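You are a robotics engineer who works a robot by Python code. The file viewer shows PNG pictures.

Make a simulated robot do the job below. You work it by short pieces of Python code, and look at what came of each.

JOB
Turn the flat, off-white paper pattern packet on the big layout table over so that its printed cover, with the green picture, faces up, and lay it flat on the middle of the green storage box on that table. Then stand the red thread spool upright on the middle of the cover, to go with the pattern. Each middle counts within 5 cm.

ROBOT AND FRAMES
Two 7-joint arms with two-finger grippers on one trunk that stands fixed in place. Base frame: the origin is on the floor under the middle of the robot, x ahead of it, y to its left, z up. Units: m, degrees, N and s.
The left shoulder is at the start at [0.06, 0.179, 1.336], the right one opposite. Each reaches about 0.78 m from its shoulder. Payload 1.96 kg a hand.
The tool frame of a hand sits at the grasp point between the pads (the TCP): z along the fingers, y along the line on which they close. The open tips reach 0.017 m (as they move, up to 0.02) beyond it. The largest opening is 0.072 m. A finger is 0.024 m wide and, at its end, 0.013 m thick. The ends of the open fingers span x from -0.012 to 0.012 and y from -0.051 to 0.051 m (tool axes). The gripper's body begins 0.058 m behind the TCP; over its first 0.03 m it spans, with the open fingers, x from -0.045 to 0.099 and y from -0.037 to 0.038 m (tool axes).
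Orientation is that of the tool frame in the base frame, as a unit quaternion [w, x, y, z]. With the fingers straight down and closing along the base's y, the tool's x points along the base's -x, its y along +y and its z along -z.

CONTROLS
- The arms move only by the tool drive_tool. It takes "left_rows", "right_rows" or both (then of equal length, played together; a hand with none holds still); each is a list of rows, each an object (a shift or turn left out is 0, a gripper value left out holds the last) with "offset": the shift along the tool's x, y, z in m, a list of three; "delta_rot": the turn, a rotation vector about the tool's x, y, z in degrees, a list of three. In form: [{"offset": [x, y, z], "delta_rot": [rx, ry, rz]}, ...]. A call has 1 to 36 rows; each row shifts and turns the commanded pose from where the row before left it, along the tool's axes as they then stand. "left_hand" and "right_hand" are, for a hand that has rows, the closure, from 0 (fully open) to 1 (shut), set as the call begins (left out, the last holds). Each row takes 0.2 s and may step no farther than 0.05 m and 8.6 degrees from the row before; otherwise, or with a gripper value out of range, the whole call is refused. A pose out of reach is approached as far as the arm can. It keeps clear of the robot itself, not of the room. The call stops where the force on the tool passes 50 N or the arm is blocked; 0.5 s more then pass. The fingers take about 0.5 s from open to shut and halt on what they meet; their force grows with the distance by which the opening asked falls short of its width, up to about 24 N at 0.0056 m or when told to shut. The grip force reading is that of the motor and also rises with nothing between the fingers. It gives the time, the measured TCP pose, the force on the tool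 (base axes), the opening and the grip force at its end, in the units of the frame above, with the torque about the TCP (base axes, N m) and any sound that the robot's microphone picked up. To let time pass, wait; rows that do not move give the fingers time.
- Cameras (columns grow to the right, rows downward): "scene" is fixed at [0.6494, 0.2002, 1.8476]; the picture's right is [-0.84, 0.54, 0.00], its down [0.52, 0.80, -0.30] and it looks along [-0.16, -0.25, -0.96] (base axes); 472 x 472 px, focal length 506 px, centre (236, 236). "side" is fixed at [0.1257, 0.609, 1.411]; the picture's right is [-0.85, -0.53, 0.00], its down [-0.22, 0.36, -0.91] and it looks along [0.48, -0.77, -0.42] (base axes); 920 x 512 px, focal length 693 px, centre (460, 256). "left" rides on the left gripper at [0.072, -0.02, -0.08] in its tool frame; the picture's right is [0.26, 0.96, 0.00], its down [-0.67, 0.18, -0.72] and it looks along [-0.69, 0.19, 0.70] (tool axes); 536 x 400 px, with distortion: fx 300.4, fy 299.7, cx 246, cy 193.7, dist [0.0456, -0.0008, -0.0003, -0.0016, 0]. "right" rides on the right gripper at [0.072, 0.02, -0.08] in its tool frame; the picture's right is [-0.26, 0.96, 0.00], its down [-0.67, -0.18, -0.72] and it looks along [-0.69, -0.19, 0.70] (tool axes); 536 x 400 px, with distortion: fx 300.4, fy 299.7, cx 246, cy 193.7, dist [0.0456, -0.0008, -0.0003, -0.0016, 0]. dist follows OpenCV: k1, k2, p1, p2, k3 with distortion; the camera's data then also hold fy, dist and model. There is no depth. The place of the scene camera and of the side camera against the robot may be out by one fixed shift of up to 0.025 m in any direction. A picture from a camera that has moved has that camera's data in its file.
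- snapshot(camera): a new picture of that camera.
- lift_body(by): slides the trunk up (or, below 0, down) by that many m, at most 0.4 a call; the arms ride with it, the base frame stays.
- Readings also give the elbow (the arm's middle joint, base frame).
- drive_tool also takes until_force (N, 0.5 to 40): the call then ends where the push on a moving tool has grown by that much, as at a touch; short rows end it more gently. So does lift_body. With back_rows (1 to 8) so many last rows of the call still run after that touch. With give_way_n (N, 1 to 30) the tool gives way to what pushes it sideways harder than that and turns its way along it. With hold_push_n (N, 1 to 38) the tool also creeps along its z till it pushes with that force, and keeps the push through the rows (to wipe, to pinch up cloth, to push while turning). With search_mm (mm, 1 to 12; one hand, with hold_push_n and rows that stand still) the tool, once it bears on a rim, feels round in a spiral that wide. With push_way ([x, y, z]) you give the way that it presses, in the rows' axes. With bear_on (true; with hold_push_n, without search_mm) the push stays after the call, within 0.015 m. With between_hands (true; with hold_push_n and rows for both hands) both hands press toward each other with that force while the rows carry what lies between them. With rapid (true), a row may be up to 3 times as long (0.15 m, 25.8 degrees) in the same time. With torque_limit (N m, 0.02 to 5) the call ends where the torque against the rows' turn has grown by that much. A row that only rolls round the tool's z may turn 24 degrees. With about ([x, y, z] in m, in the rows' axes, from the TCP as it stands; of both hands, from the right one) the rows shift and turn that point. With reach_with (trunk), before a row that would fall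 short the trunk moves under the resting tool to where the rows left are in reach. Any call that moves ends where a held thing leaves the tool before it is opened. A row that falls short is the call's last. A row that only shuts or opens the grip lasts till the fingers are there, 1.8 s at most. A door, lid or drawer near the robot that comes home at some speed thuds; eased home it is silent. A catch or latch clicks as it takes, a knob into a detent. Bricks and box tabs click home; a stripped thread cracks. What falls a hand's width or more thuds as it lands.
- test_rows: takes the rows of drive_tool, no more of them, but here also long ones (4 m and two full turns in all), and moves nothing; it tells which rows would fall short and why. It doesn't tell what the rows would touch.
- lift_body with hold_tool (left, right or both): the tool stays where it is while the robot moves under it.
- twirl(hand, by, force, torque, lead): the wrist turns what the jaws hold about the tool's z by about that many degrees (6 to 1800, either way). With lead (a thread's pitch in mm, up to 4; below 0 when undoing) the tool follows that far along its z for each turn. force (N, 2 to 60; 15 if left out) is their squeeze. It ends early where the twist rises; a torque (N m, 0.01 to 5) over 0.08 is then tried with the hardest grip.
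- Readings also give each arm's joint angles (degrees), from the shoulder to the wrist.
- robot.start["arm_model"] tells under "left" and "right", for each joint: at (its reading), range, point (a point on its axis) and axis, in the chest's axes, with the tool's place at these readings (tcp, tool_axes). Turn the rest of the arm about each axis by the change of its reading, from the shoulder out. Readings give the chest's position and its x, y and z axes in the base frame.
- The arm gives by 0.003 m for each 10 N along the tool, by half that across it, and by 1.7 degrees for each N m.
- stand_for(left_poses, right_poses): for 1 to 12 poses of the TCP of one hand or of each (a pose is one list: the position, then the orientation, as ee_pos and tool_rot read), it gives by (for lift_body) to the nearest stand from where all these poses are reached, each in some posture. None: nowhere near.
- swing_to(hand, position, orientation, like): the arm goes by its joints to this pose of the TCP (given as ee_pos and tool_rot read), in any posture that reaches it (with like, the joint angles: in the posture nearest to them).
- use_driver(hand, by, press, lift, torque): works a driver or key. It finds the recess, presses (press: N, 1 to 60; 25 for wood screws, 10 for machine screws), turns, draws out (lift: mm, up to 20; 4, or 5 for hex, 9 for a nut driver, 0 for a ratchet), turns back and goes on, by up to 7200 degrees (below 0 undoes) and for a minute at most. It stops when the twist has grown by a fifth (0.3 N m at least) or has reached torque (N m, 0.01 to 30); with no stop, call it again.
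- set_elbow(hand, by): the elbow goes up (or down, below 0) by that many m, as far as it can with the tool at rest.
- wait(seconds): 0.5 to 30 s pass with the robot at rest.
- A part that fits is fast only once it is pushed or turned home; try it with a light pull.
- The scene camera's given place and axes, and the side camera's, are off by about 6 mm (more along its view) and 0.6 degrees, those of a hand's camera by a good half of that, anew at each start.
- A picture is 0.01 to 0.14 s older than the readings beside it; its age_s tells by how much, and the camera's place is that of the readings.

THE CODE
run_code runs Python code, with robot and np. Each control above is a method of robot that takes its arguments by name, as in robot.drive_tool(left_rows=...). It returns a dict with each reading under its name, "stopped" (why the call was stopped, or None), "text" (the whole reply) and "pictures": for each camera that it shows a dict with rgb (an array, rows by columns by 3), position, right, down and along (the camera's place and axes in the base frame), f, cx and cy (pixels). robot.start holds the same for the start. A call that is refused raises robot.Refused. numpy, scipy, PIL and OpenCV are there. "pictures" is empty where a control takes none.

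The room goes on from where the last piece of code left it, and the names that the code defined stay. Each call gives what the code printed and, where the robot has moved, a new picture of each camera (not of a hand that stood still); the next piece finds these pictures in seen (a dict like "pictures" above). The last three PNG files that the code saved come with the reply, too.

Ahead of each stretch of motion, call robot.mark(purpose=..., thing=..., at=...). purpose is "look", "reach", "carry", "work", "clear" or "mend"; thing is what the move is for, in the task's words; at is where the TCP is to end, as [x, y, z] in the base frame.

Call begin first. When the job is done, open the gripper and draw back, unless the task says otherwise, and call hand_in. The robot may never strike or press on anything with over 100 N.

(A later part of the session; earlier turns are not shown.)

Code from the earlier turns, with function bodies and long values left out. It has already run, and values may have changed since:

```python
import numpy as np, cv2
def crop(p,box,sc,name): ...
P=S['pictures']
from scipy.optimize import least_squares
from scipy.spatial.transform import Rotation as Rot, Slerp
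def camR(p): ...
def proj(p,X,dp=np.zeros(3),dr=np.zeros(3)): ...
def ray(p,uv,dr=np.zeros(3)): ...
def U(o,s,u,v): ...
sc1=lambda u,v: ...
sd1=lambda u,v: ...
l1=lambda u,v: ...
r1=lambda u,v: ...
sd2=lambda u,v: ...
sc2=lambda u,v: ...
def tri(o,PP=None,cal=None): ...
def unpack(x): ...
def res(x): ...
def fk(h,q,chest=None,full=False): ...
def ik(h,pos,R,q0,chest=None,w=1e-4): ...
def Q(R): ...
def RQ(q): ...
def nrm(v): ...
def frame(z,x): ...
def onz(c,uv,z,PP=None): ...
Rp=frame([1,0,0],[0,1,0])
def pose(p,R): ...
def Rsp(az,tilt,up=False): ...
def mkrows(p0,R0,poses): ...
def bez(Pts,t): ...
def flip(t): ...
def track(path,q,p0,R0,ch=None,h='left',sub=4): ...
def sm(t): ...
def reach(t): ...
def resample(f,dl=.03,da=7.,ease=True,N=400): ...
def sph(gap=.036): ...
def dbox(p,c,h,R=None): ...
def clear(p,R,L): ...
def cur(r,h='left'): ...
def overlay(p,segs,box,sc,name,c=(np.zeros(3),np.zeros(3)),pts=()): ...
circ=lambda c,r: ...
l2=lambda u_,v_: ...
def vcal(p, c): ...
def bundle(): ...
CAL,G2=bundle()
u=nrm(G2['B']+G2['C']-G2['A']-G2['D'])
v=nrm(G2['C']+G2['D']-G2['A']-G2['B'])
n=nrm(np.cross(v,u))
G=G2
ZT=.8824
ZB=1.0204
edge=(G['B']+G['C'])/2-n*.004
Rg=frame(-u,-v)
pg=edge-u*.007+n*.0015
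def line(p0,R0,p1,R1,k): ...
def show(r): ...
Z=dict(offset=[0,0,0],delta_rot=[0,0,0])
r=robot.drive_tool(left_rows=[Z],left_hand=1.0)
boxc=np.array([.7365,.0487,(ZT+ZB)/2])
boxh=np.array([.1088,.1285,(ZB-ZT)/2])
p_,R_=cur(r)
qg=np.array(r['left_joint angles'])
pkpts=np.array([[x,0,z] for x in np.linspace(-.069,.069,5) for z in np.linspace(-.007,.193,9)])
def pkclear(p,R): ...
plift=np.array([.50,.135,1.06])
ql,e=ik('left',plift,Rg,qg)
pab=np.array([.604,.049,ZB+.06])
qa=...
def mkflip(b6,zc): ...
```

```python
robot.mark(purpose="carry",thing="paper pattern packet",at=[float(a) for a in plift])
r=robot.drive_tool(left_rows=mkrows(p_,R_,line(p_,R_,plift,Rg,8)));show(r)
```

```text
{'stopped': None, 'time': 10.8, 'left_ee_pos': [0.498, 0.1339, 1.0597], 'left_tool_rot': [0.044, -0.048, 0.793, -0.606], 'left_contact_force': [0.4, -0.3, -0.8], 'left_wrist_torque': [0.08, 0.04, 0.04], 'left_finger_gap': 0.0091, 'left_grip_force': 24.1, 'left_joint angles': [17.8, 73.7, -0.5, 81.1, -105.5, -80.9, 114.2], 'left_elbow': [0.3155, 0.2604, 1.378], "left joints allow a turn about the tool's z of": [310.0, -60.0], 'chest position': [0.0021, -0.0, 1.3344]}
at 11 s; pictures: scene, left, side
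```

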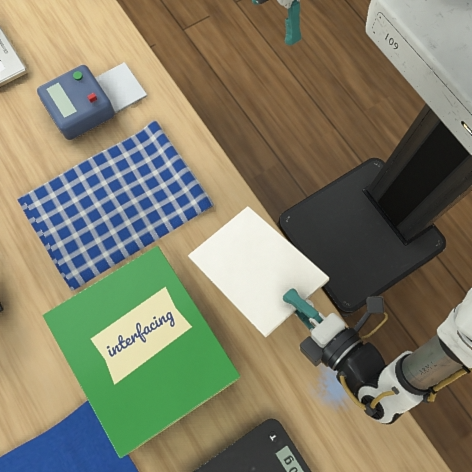

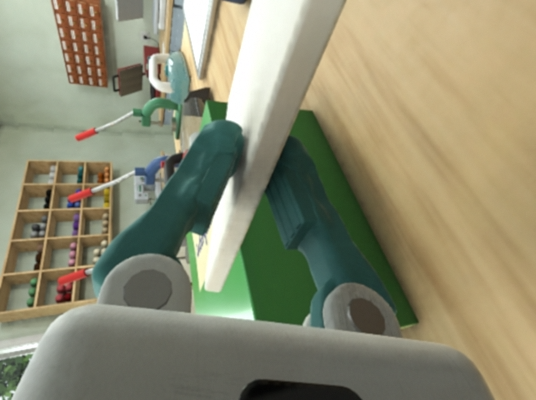

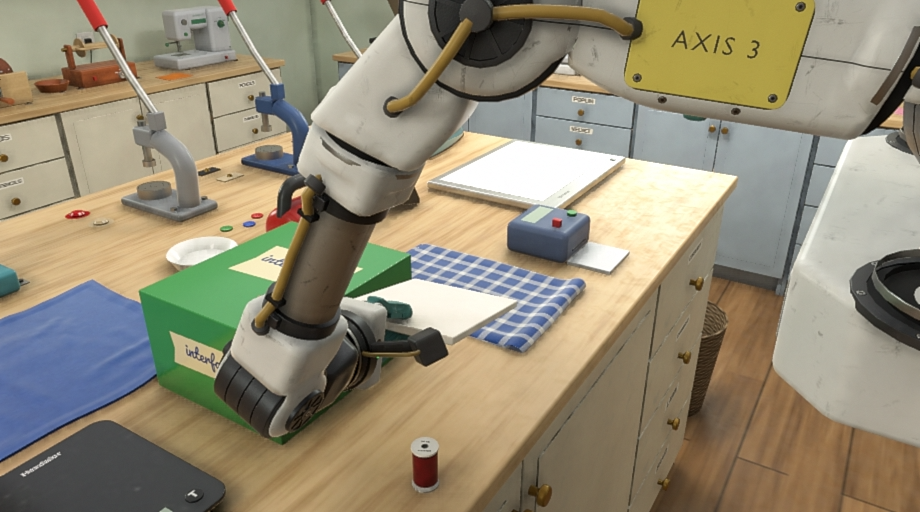

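```python
P4=dict(seen);r4=r
s=robot.snapshot(camera='left');print(s['text'])
if 'left_wrist_torque' in s:
    L=[robot.snapshot(camera='left') for i in range(6)]+[s]
    print(np.mean([a['left_wrist_torque'] for a in L],0),np.mean([a['left_contact_force'] for a in L],0),[a['time'] for a in L])
```

```text
taken
at 11 s; pictures: none, as the robot has not moved
```

```python
p_,R_=cur(r)
path=resample(mkflip(18,.16),.035,7.8);print(len(path),min(pkclear(a,b)[0] for a,b in path))
rows=mkrows(p_,R_,path)
tt=robot.test_rows(left_rows=rows);print(tt['text'])
if tt['text'].startswith('every'):
    robot.mark(purpose="carry",thing="paper pattern packet",at=[float(a) for a in pab])
    r=robot.drive_tool(left_rows=rows);show(r)
```

```text
27 0.03
every row is in reach
{'stopped': None, 'time': 17.2, 'left_ee_pos': [0.6041, 0.0503, 1.0813], 'left_tool_rot': [0.5, 0.5, 0.499, 0.501], 'left_contact_force': [0.5, 0.0, -0.1], 'left_wrist_torque': [0.0, 0.08, 0.01], 'left_finger_gap': 0.0087, 'left_grip_force': 24.0, 'left_joint angles': [-16.4, 73.7, 3.7, 92.7, 17.8, -78.2, -97.6], 'left_elbow': [0.3174, 0.1003, 1.3782], "left joints allow a turn about the tool's z of": [110.0, -290.0], 'chest position': [0.0028, -0.0004, 1.3375]}
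at 17 s; pictures: scene, left, side
```

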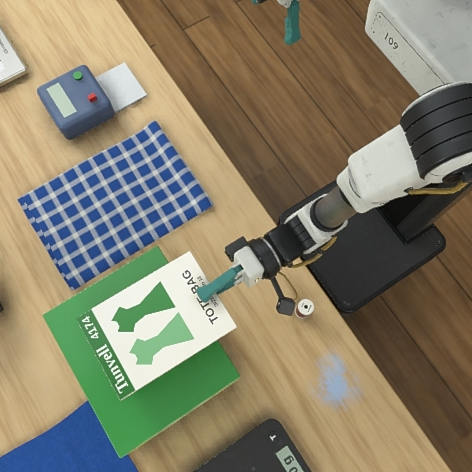

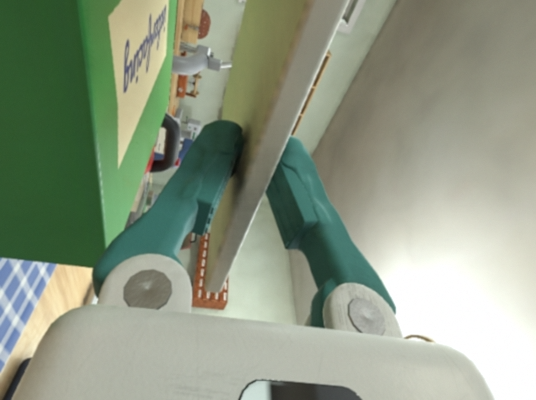

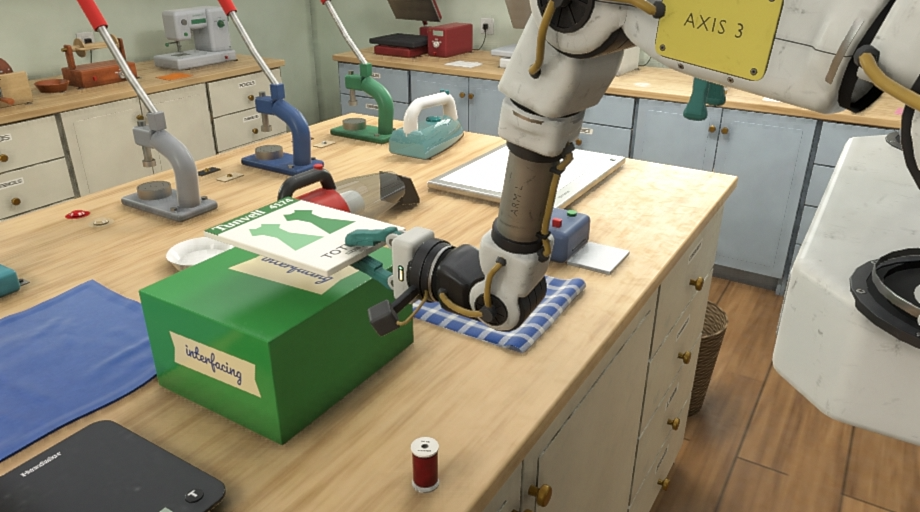

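```python
P5=dict(seen);r5=r
p_,R_=cur(r)
cs=[p_+R_.apply([x,.004,z]) for x,z in((-.069,-.007),(.069,-.007),(.069,.193),(-.069,.193))]
segs=[(cs[i],cs[(i+1)%4]) for i in range(4)]+[(G['bNR'],G['bNL'])]
tips=[p_+R_.apply([0,s*.01,.02]) for s in(1,-1)]
overlay(P5['scene'],segs,(70,240,260,410),6,'a.png',vcal(P5['scene'],CAL['scene']),tips)
overlay(P5['side'],segs,(190,180,430,320),5,'b.png',vcal(P5['side'],CAL['side']),tips)
cb=[c-R_.apply([0,.008,0]) for c in cs]
overlay(P5['left'],segs+[(cb[i],cb[(i+1)%4]) for i in range(4)],(40,0,460,330),3,'c.png',vcal(P5['left'],CAL['left']),tips)
```

```text
at 17 s; pictures: a.png, b.png, c.png
```

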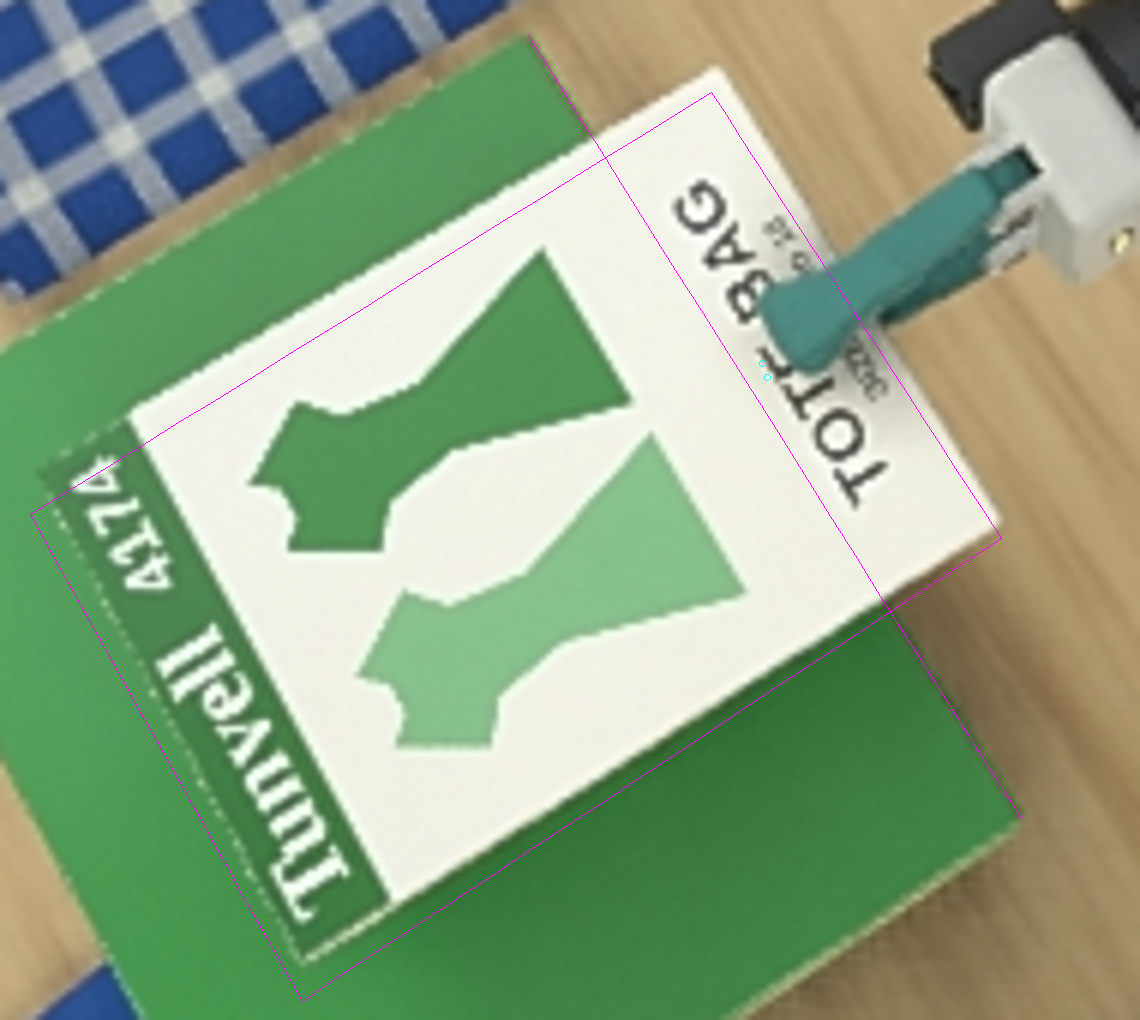

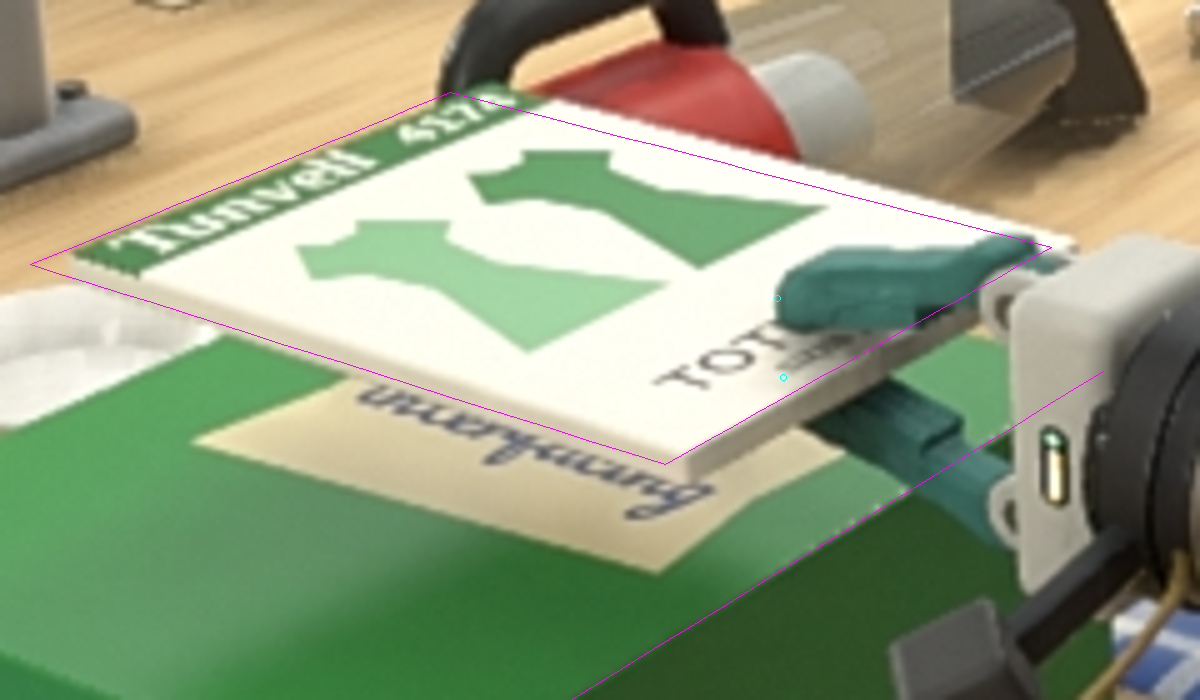

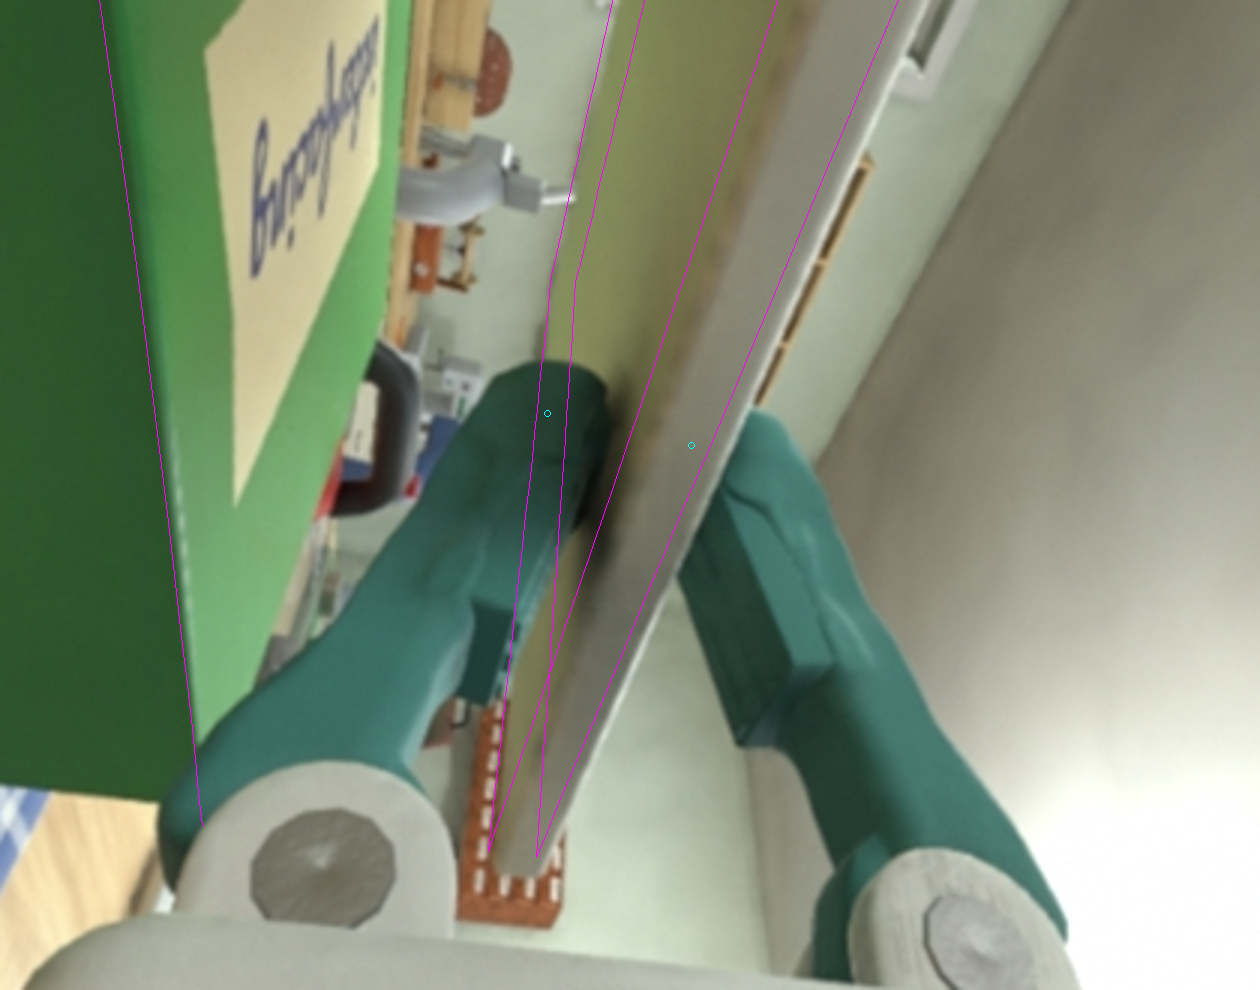

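```python
cal={c:vcal(P[c],CAL[c]) for c in('scene','side')}
a_=lambda u_,v_:U((70,240),6,u_,v_);b_=lambda u_,v_:U((190,180),5,u_,v_)
o={'NR':dict(scene=a_(716,66),side=b_(1075,243)),'NL':dict(scene=a_(1003,520),side=b_(688,459)),'FL':dict(scene=a_(303,962),side=b_(70,254)),'FR':dict(scene=a_(36,470),side=b_(487,82))}
K={k:tri(o[k],P5,cal) for k in o}
for k in K:print(k,K[k])
print('tip',onz('scene',a_(777,341),1.095,P5),onz('scene',a_(757,305),1.095,P5),onz('scene',a_(803,372),1.095,P5))
# box edge seen from the hand camera
pl=P5['left'];c=vcal(pl,CAL['left'])
for k,uv in(('lab1',U((40,0),3,235,510)),('lab2',U((40,0),3,205,52)),('lab4',U((40,0),3,378,165))):
    print(k,proj(pl,G[k],*c)[0],uv)
s=least_squares(lambda d:np.concatenate([proj(pl,G[k]+d,*c)[0]-uv for k,uv in(('lab1',U((40,0),3,235,510)),('lab2',U((40,0),3,205,52)),('lab4',U((40,0),3,378,165)))]),np.zeros(3),x_scale=.001);print(s.x,s.fun)
```

```text
NR [ 0.5928 -0.0235  1.0858]
NL [0.5942 0.1156 1.0859]
FL [0.7923 0.1117 1.0869]
FR [ 0.7907 -0.027   1.0873]
tip [0.618  0.0481 1.095 ] [0.6174 0.0376 1.095 ] [0.6167 0.0584 1.095 ]
lab1 [116.2265 175.9834] (118.33333333333333, 170.0)
lab2 [103.7672  26.388 ] (108.33333333333333, 17.333333333333332)
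lab4 [164.3383  60.1859] (166.0, 55.0)
[0.0027 0.0027 0.0008] [ 0.7004 -0.2549 -0.4812 -0.3312  0.0539  1.2026]
at 17 s; pictures: none, as the robot has not moved
```

```python
p_,R_=cur(r)
Rp2=Rot.from_euler('y',.5,degrees=True)*Rp
pd=np.array([.607,.055,1.030])
robot.mark(purpose="carry",thing="paper pattern packet",at=[.607,.055,1.024])
r=robot.drive_tool(left_rows=mkrows(p_,R_,line(p_,R_,pd,Rp2,5)));show(r)
p_,R_=cur(r)
if r['stopped'] is None and r['left_contact_force'][2]<1.5:
    r=robot.drive_tool(left_rows=mkrows(p_,R_,[(p_-[0,0,.0015*(i+1)],R_) for i in range(6)]),until_force=2.0);show(r)
```

```text
{'stopped': None, 'time': 18.7, 'left_ee_pos': [0.6087, 0.0548, 1.0285], 'left_tool_rot': [0.498, 0.501, 0.502, 0.499], 'left_contact_force': [0.4, -0.2, -0.7], 'left_wrist_torque': [0.02, 0.05, 0.0], 'left_finger_gap': 0.0087, 'left_grip_force': 24.5, 'left_joint angles': [-16.5, 84.5, 2.7, 82.2, 17.2, -77.8, -96.5], 'left_elbow': [0.32, 0.0998, 1.3265], "left joints allow a turn about the tool's z of": [110.0, -260.0], 'chest position': [0.0028, -0.0003, 1.3375]}
{'stopped': "stopped in row 6 (left hand): the force on the tool changed by as much as was asked; the commanded pose now lies on the row's line, as far along as the tool got", 'time': 20.4, 'left_ee_pos': [0.6082, 0.0548, 1.0247], 'left_tool_rot': [0.499, 0.501, 0.501, 0.5], 'left_contact_force': [0.0, -0.8, -0.2], 'left_wrist_torque': [0.01, -0.03, 0.01], 'left_finger_gap': 0.0087, 'left_grip_force': 24.3, 'left_joint angles': [-16.6, 85.7, 2.6, 80.8, 17.2, -77.8, -96.5], 'left_elbow': [0.3205, 0.1, 1.3211], "left joints allow a turn about the tool's z of": [100.0, -260.0], 'chest position': [0.0027, -0.0004, 1.3375]}
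at 20 s; pictures: scene, left, side
```

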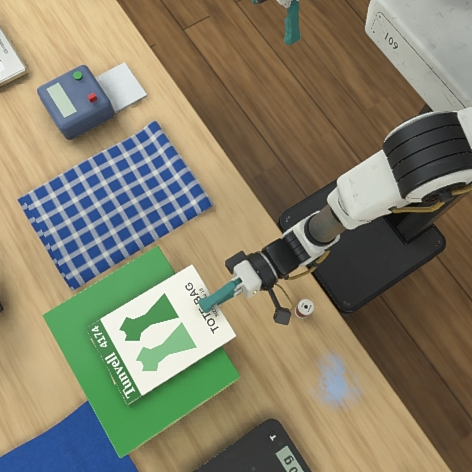

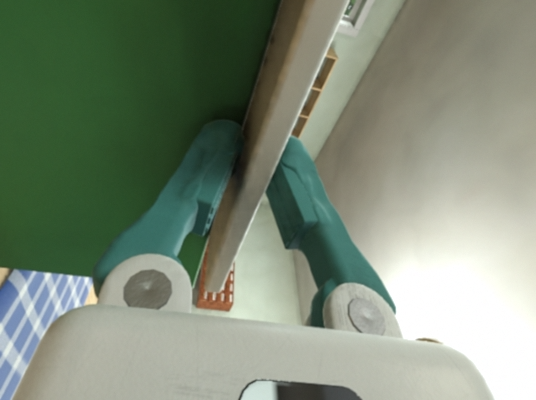

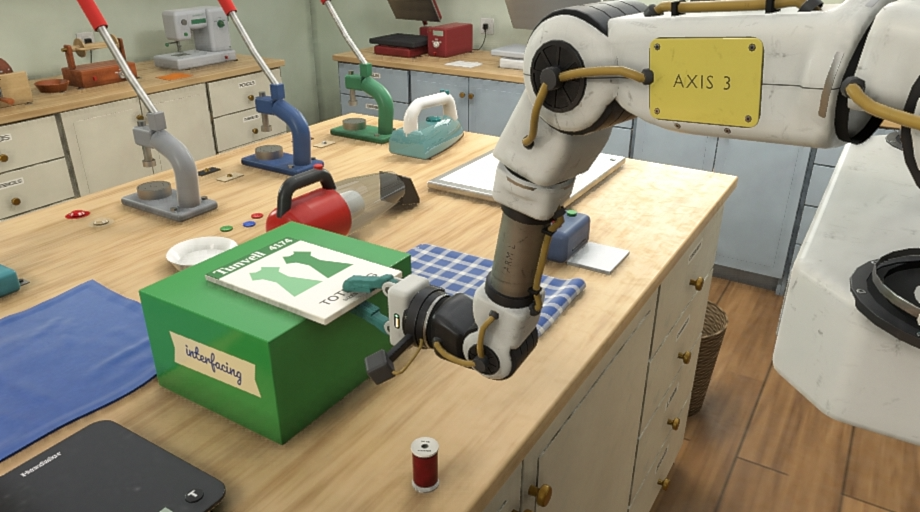

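```python
p_,R_=cur(r)
pe=np.array([.571,.0525,1.046])
robot.mark(purpose="clear",thing="paper pattern packet",at=pe.tolist())
r=robot.drive_tool(left_rows=[Z],left_hand=0.58);show(r)
p_,R_=cur(r)
pts=[[.602,.0545,1.025],[.590,.054,1.0255],[.578,.053,1.027],[.571,.0525,1.031],[.569,.0525,1.040],pe]
r=robot.drive_tool(left_rows=mkrows(p_,R_,[(np.array(a),Rp2) for a in pts]));show(r)
```

```text
{'stopped': None, 'time': 21.1, 'left_ee_pos': [0.6085, 0.0548, 1.0247], 'left_tool_rot': [0.499, 0.501, 0.501, 0.5], 'left_contact_force': [0.6, 0.6, -0.7], 'left_mean force': [-0.05, -0.06, 0.28], 'left_wrist_torque': [-0.01, -0.01, 0.0], 'left_finger_gap': 0.0297, 'left_grip_force': 0.0, 'left_joint angles': [-16.6, 85.7, 2.6, 80.8, 17.2, -77.7, -96.5], 'left_elbow': [0.3205, 0.1, 1.3211], "left joints allow a turn about the tool's z of": [100.0, -260.0], 'chest position': [0.0028, -0.0004, 1.3375]}
{'stopped': None, 'time': 22.7, 'left_ee_pos': [0.5715, 0.0539, 1.0445], 'left_tool_rot': [0.499, 0.501, 0.504, 0.497], 'left_contact_force': [-0.8, -0.4, 0.8], 'left_wrist_torque': [-0.01, 0.02, -0.01], 'left_finger_gap': 0.0297, 'left_grip_force': 0.1, 'left_joint angles': [-17.7, 79.0, 3.5, 94.1, 18.5, -84.1, -95.2], 'left_elbow': [0.318, 0.0957, 1.3557], "left joints allow a turn about the tool's z of": [110.0, -290.0], 'chest position': [0.0025, -0.0004, 1.3375]}
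at 23 s; pictures: scene, left, side
```

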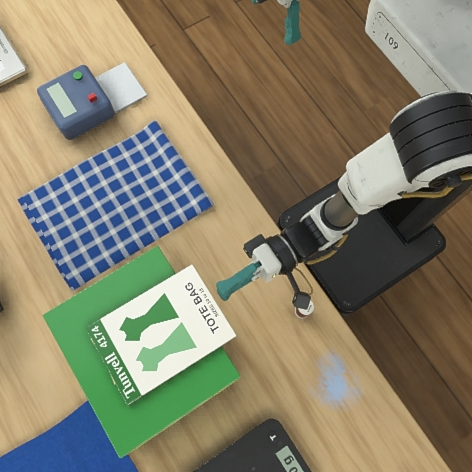

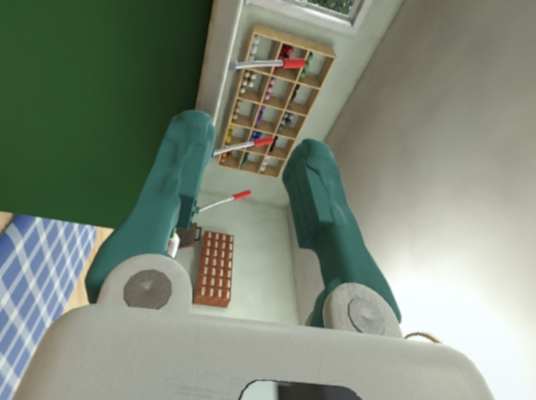

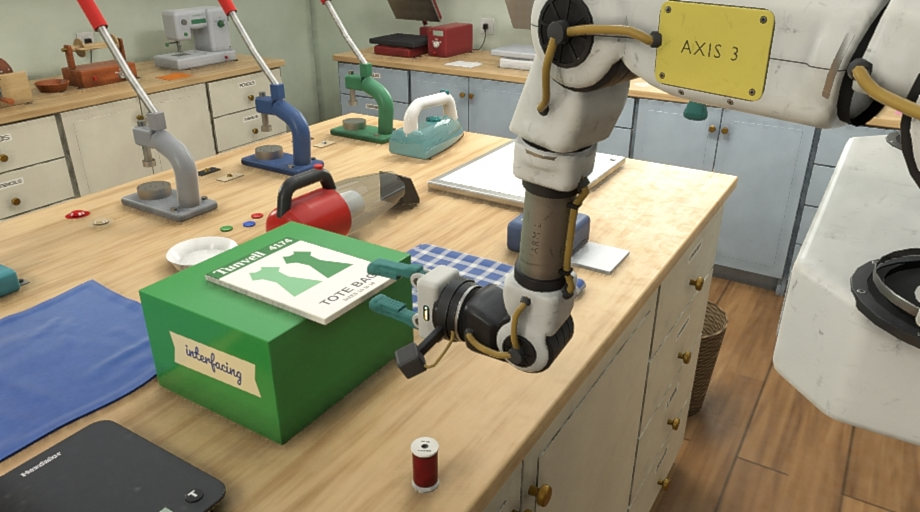

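```python
P6=dict(seen);r6=r
p_,R_=cur(r)
tips=[p_+R_.apply([x,y,.019]) for y in(-.015,-.02,-.025,-.03) for x in(0,.01)]
segs=[(np.array([.599,-.02,z]),np.array([.6,.12,z])) for z in(1.0207,1.0287)]
overlay(P6['left'],segs,(120,40,360,240),5,'c.png',vcal(P6['left'],CAL['left']),tips)
overlay(P6['side'],[],(320,240,450,340),9,'b.png',vcal(P6['side'],CAL['side']),[a+[-.003,-.003,0] for a in tips])
```

```text
at 23 s; pictures: c.png, b.png
```

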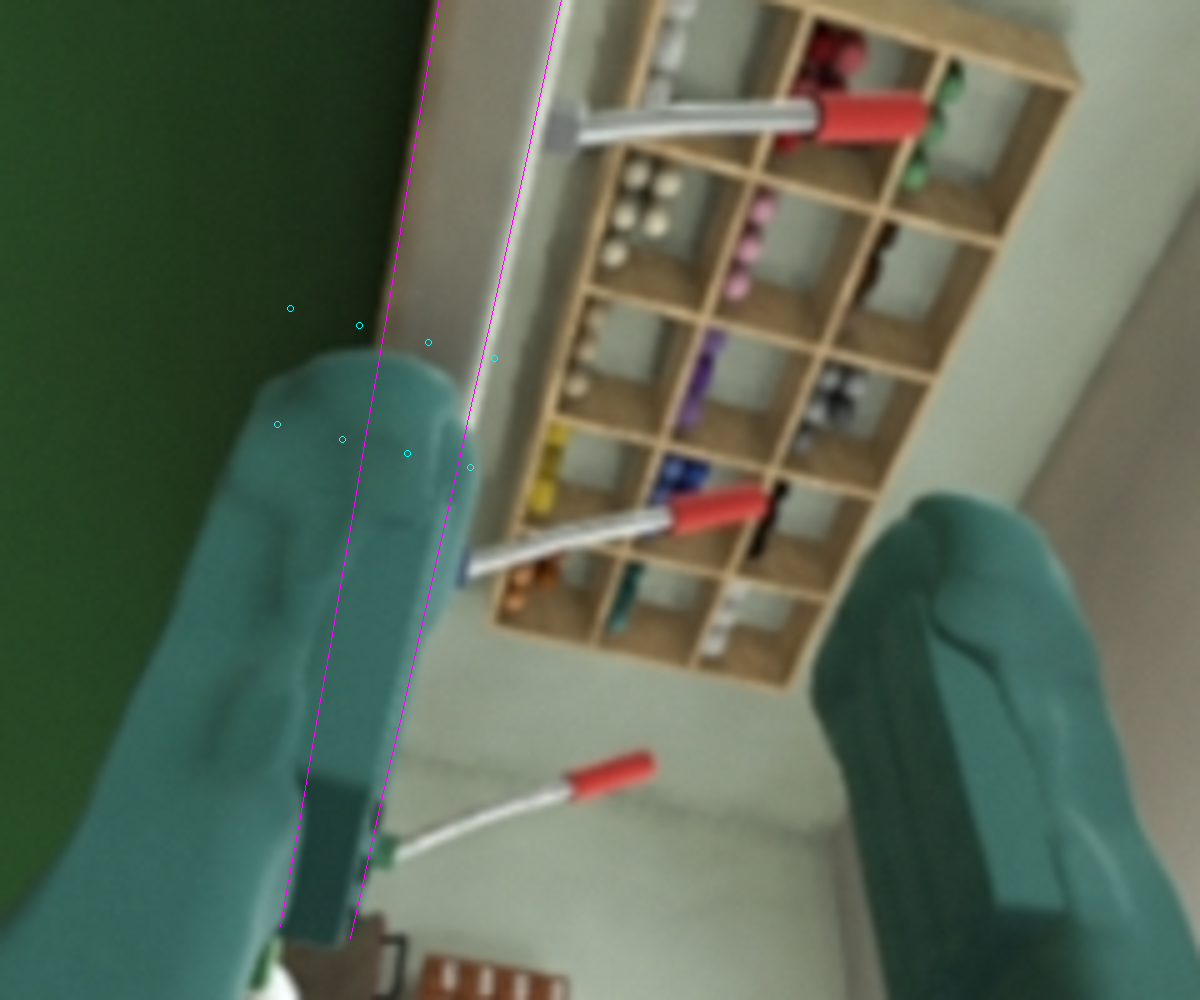

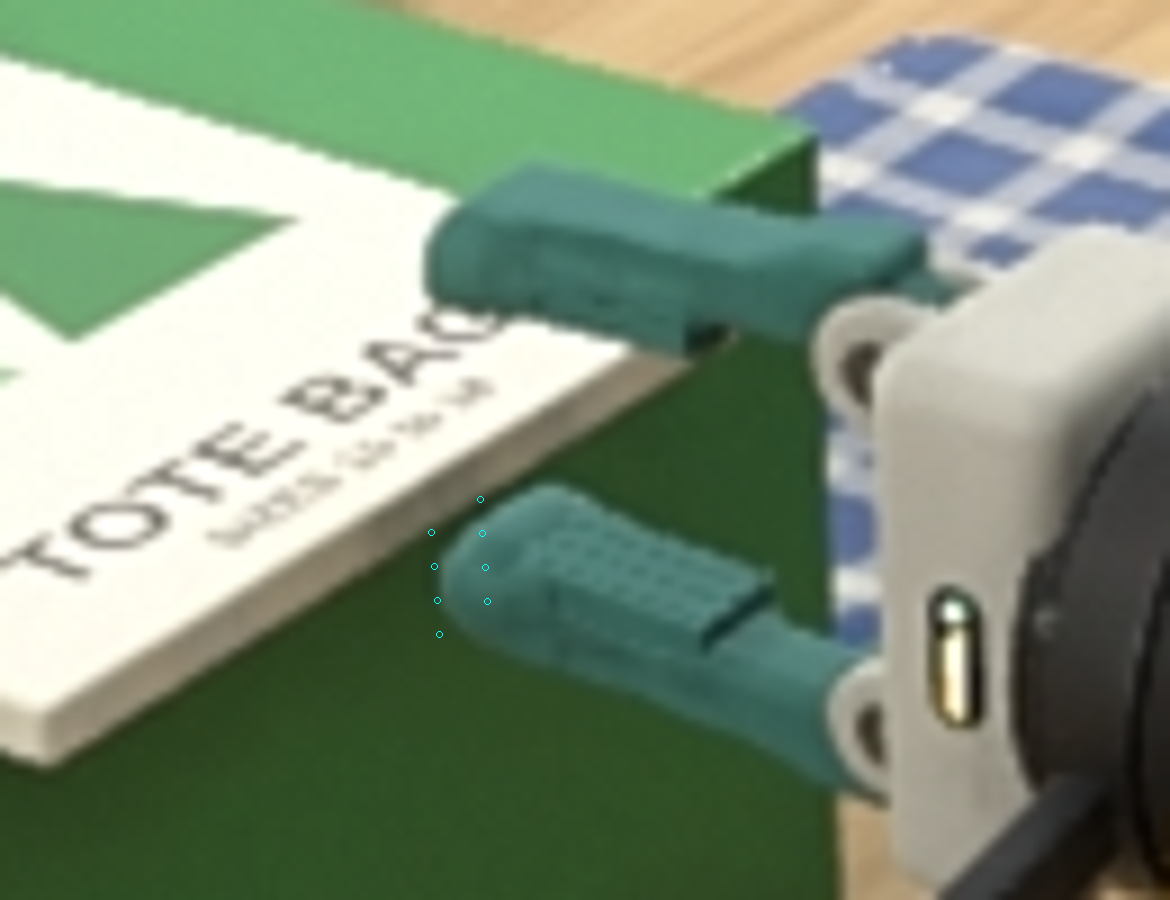

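```python
pe=np.array([.611,.0525,1.0485])
robot.mark(purpose="work",thing="paper pattern packet",at=pe.tolist())
pts=[[.577,.0525,1.048]]+[[x,.0525,1.0485] for x in np.linspace(.577,.611,8)[1:]]
r=robot.drive_tool(left_rows=mkrows(p_,R_,[(np.array(a),Rp2) for a in pts]),until_force=4.0);show(r)
```

```text
{'stopped': None, 'time': 24.7, 'left_ee_pos': [0.6109, 0.052, 1.0507], 'left_tool_rot': [0.497, 0.504, 0.501, 0.498], 'left_contact_force': [0.0, -0.4, 0.0], 'left_wrist_torque': [0.0, -0.03, 0.0], 'left_finger_gap': 0.0297, 'left_grip_force': 0.0, 'left_joint angles': [-17.2, 80.1, 2.4, 85.9, 18.1, -76.9, -96.7], 'left_elbow': [0.3209, 0.0967, 1.3489], "left joints allow a turn about the tool's z of": [110.0, -270.0], 'chest position': [0.0027, -0.0004, 1.3375]}
at 25 s; pictures: scene, left, side
```

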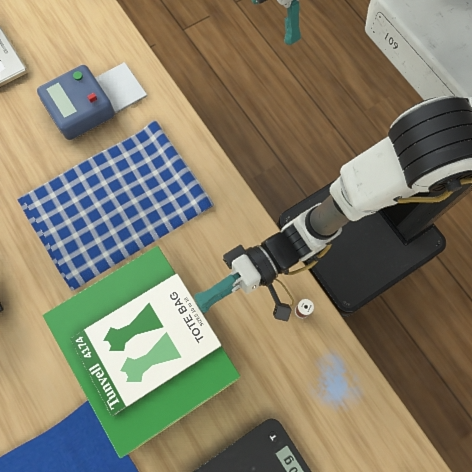

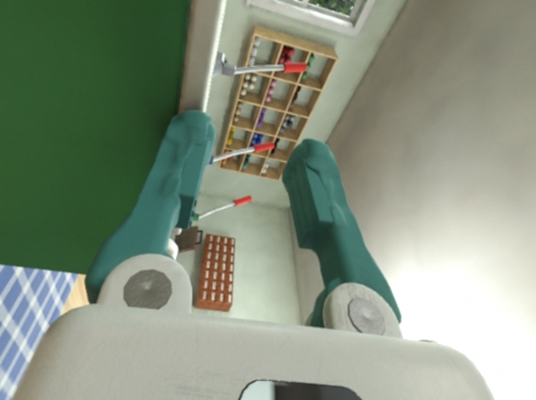

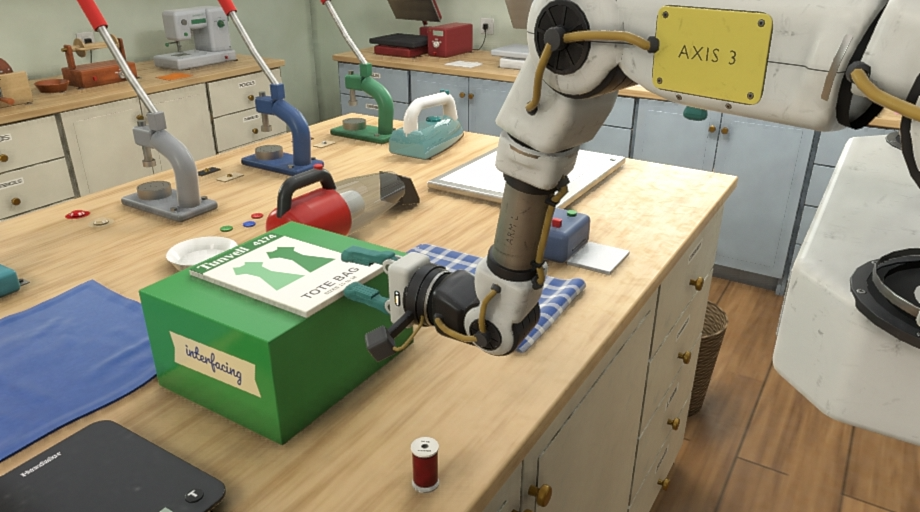

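```python
P7=dict(seen);r7=r
crop(P7['scene'],(40,240,250,460),5,'a.png')
p_,R_=cur(r);qc=np.array(r['left_joint angles'])
Rs=Rsp(-6,45);ps=np.r_[G['sp'][:2],ZT+.030]
pspre=ps+[-.022,.002,.055]
pkc=np.array([.727,.049,1.025]);u,v,n=np.array([1.,0,0]),np.array([0,1.,0]),np.array([0,0,1.])
p0_,R0_=p_.copy(),R_
drs=(Rs*R0_.inv()).as_rotvec()
def tosp(t): return bez([p0_,p0_+[-.07,0,0],[.44,.13,1.07],pspre],t),Rot.from_rotvec(drs*np.clip((t-.06)/.94,0,1)**1.1)*R0_
path=resample(tosp,.03,7.8,N=150);print(len(path))
for (a,b),(q,e) in zip(path,track(path,qc,p_,R_,sub=1)): print(a.round(3),q.round(0),clear(a,b,sph(.058)))
print(clear(ps,Rs,sph(.058)))
Rs2=Rsp(-11,45);pt=np.array([.729,.052,1.059]);print(clear(pt,Rs2,sph(.058)))
print(robot.test_rows(left_rows=mkrows(p_,R_,path+[(ps,Rs),(ps+[0,0,.1],Rs),(np.array([.56,.1,1.11]),Rs),(pt+[0,0,.04],Rs2),(pt,Rs2)]))['text'])
```

```text
15
[0.601 0.053 1.051] [-17.  80.   3.  87.  18. -78. -97.] {'table': 0.12, 'box': 0.008, 'spool': 0.08, 'pk': 0.009, 'scale': 0.169}
[0.585 0.055 1.051] [-17.  78.   5.  92.  19. -79. -94.] {'table': 0.119, 'box': 0.026, 'spool': 0.073, 'pk': 0.025, 'scale': 0.177}
[0.565 0.061 1.052] [-15.  75.   8.  99.  21. -80. -89.] {'table': 0.117, 'box': 0.047, 'spool': 0.068, 'pk': 0.047, 'scale': 0.191}
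[0.546 0.068 1.052] [-12.  72.  10. 104.  22. -80. -84.] {'table': 0.114, 'box': 0.067, 'spool': 0.066, 'pk': 0.067, 'scale': 0.205}
[0.529 0.076 1.052] [ -9.  69.  13. 109.  22. -80. -79.] {'table': 0.112, 'box': 0.086, 'spool': 0.066, 'pk': 0.086, 'scale': 0.219}
[0.512 0.085 1.05 ] [ -6.  67.  15. 114.  22. -79. -74.] {'table': 0.111, 'box': 0.104, 'spool': 0.071, 'pk': 0.101, 'scale': 0.226}
[0.496 0.094 1.047] [ -3.  66.  17. 118.  22. -77. -68.] {'table': 0.109, 'box': 0.116, 'spool': 0.079, 'pk': 0.112, 'scale': 0.222}
[0.482 0.103 1.042] [  1.  65.  19. 122.  21. -75. -63.] {'table': 0.106, 'box': 0.126, 'spool': 0.085, 'pk': 0.124, 'scale': 0.215}
[0.469 0.112 1.036] [  5.  64.  20. 125.  19. -73. -57.] {'table': 0.103, 'box': 0.136, 'spool': 0.078, 'pk': 0.136, 'scale': 0.208}
[0.458 0.12  1.027] [  9.  64.  21. 126.  16. -70. -52.] {'table': 0.098, 'box': 0.145, 'spool': 0.071, 'pk': 0.147, 'scale': 0.2}
[0.449 0.128 1.016] [ 13.  65.  22. 127.  13. -67. -47.] {'table': 0.092, 'box': 0.154, 'spool': 0.062, 'pk': 0.159, 'scale': 0.193}
[0.442 0.134 1.002] [ 17.  66.  22. 127.   9. -63. -41.] {'table': 0.085, 'box': 0.162, 'spool': 0.052, 'pk': 0.169, 'scale': 0.186}
[0.437 0.139 0.986] [ 21.  69.  23. 126.   5. -59. -36.] {'table': 0.075, 'box': 0.168, 'spool': 0.039, 'pk': 0.18, 'scale': 0.179}
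[0.435 0.141 0.974] [ 23.  71.  23. 124.   2. -56. -33.] {'table': 0.068, 'box': 0.171, 'spool': 0.03, 'pk': 0.186, 'scale': 0.175}
[0.435 0.142 0.967] [ 25.  72.  23. 123.   0. -54. -31.] {'table': 0.064, 'box': 0.172, 'spool': 0.025, 'pk': 0.188, 'scale': 0.173}
{'table': 0.009, 'box': 0.15, 'spool': 0.008, 'pk': 0.192, 'scale': 0.147}
{'table': 0.156, 'box': 0.022, 'spool': 0.175, 'pk': 0.013, 'scale': 0.214}
every row is in reach
at 25 s; pictures: scene, side, a.png
```

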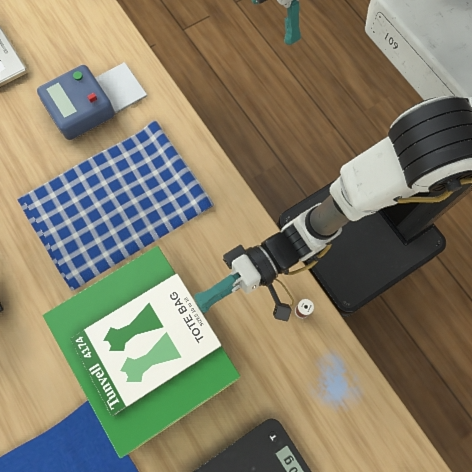

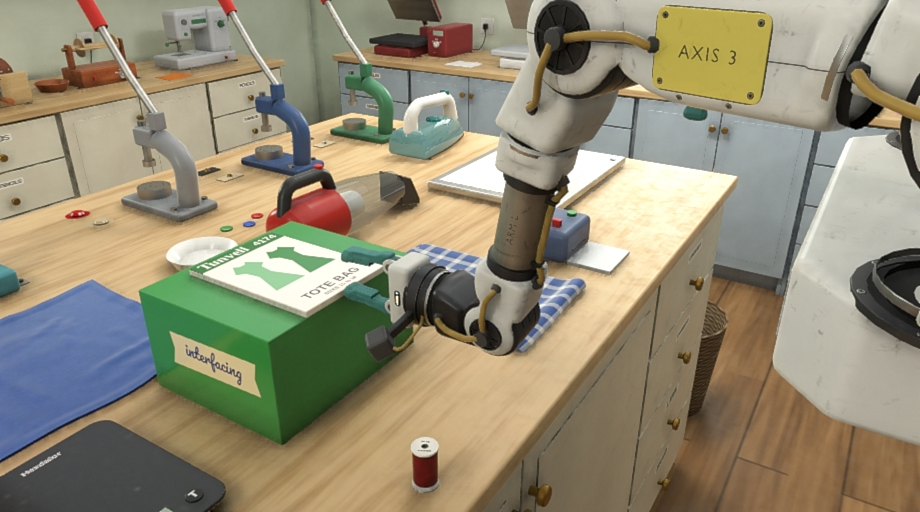

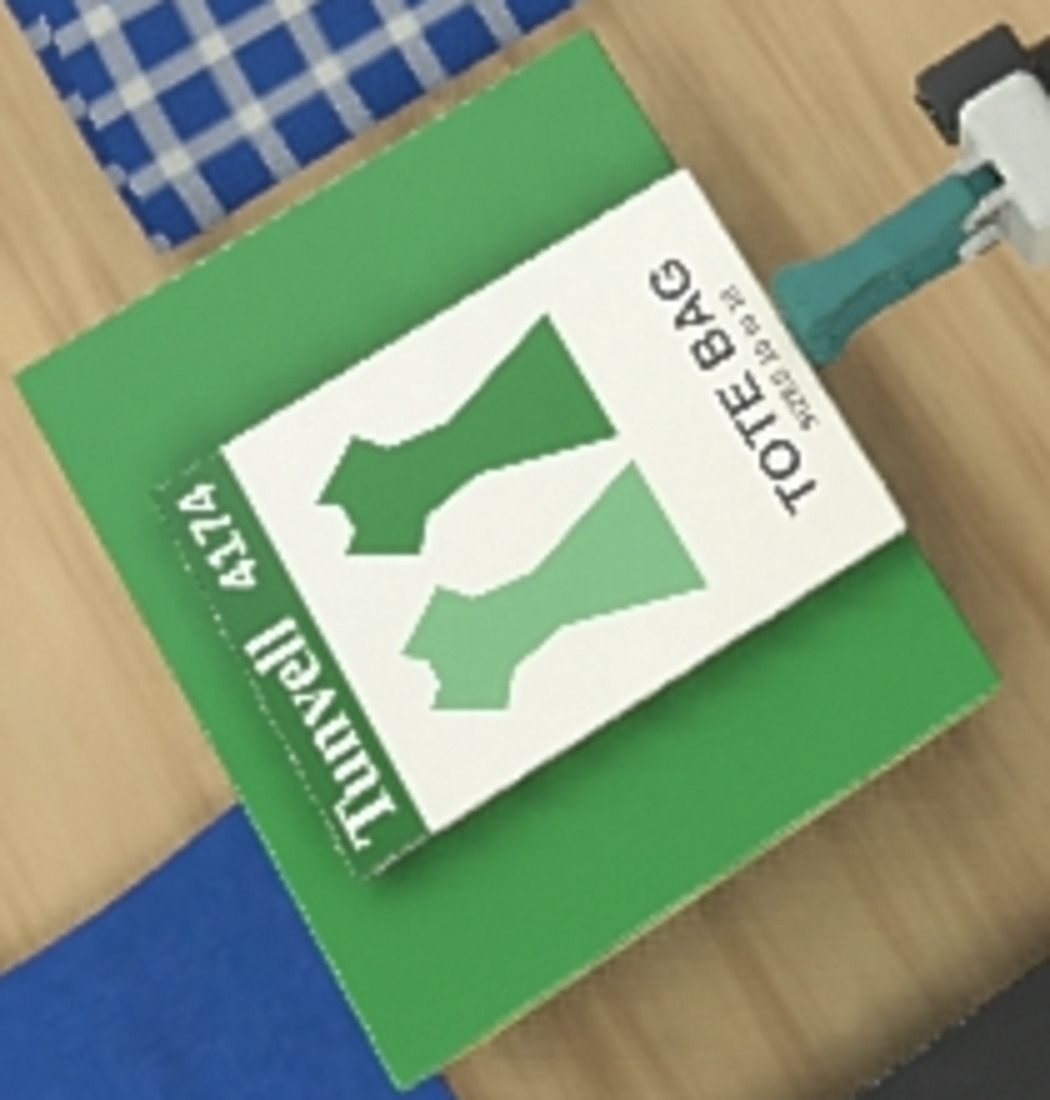

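```python
c_=lambda u_,v_:U((40,240),5,u_,v_)
PK=np.array([onz('scene',c_(*x),1.0288,P7) for x in((686,167),(906,526),(368,879),(152,488))]);print(PK,PK.mean(0),boxc)
path[0]=(path[0][0]+[-.002,0,0],path[0][1])
robot.mark(purpose="reach",thing="red thread spool",at=ps.tolist())
r=robot.drive_tool(left_rows=mkrows(p_,R_,path),left_hand=0.22);show(r)
```

```text
[[ 0.6252 -0.0181  1.0288]
 [ 0.6274  0.1207  1.0288]
 [ 0.8229  0.1196  1.0288]
 [ 0.8229 -0.0217  1.0288]] [0.7246 0.0501 1.0288] [0.7365 0.0487 0.9514]
{'stopped': None, 'time': 28.6, 'left_ee_pos': [0.436, 0.1396, 0.9647], 'left_tool_rot': [0.382, 0.046, 0.923, -0.02], 'left_contact_force': [-0.3, 0.0, -0.5], 'left_wrist_torque': [0.0, -0.02, 0.01], 'left_finger_gap': 0.0556, 'left_grip_force': 0.0, 'left_joint angles': [23.9, 71.9, 22.6, 123.3, 0.7, -54.8, -30.9], 'left_elbow': [0.3085, 0.273, 1.3873], "left joints allow a turn about the tool's z of": [240.0, -210.0], 'chest position': [0.002, -0.0009, 1.3363]}
at 29 s; pictures: scene, left, side
```

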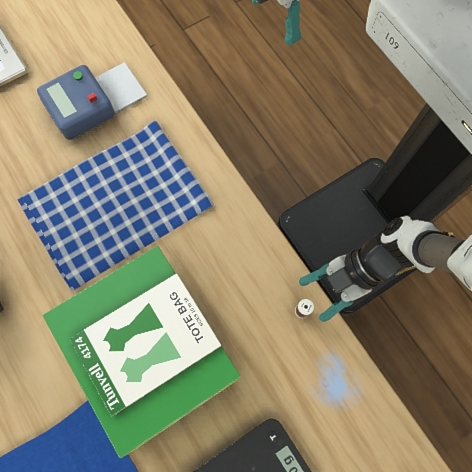

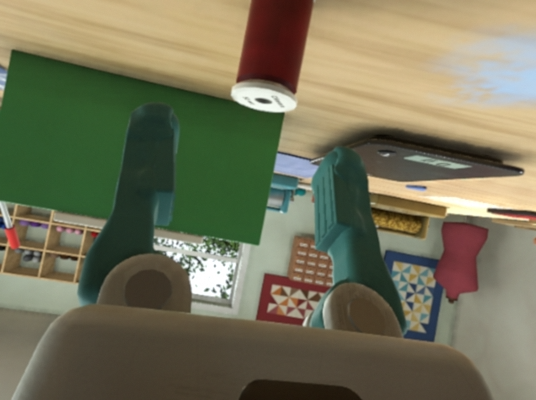

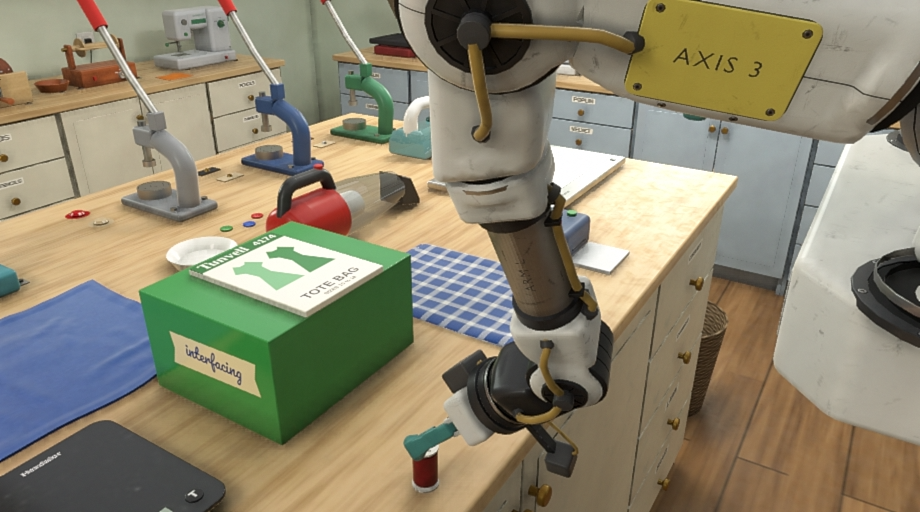

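```python
P8=dict(seen);r8=r
p_,R_=cur(r)
pl=P8['left'];c=vcal(pl,CAL['left'])
overlay(pl,[(G['bNL'],G['bNLb']),(G['bNRb'],G['bNLb'])],(190,0,370,170),6,'a.png',c,[G['sp']]+circ(G['sp'],.015))
tips=[p_+R_.apply([0,y,.017]) for y in(-.036,.036)]
overlay(P8['scene'],[],(280,250,370,335),10,'b.png',cal['scene'],tips+[G['sp']])
overlay(P8['side'],[],(390,400,500,505),9,'c.png',cal['side'],tips+[G['sp']])
```

```text
at 29 s; pictures: a.png, b.png, c.png
```

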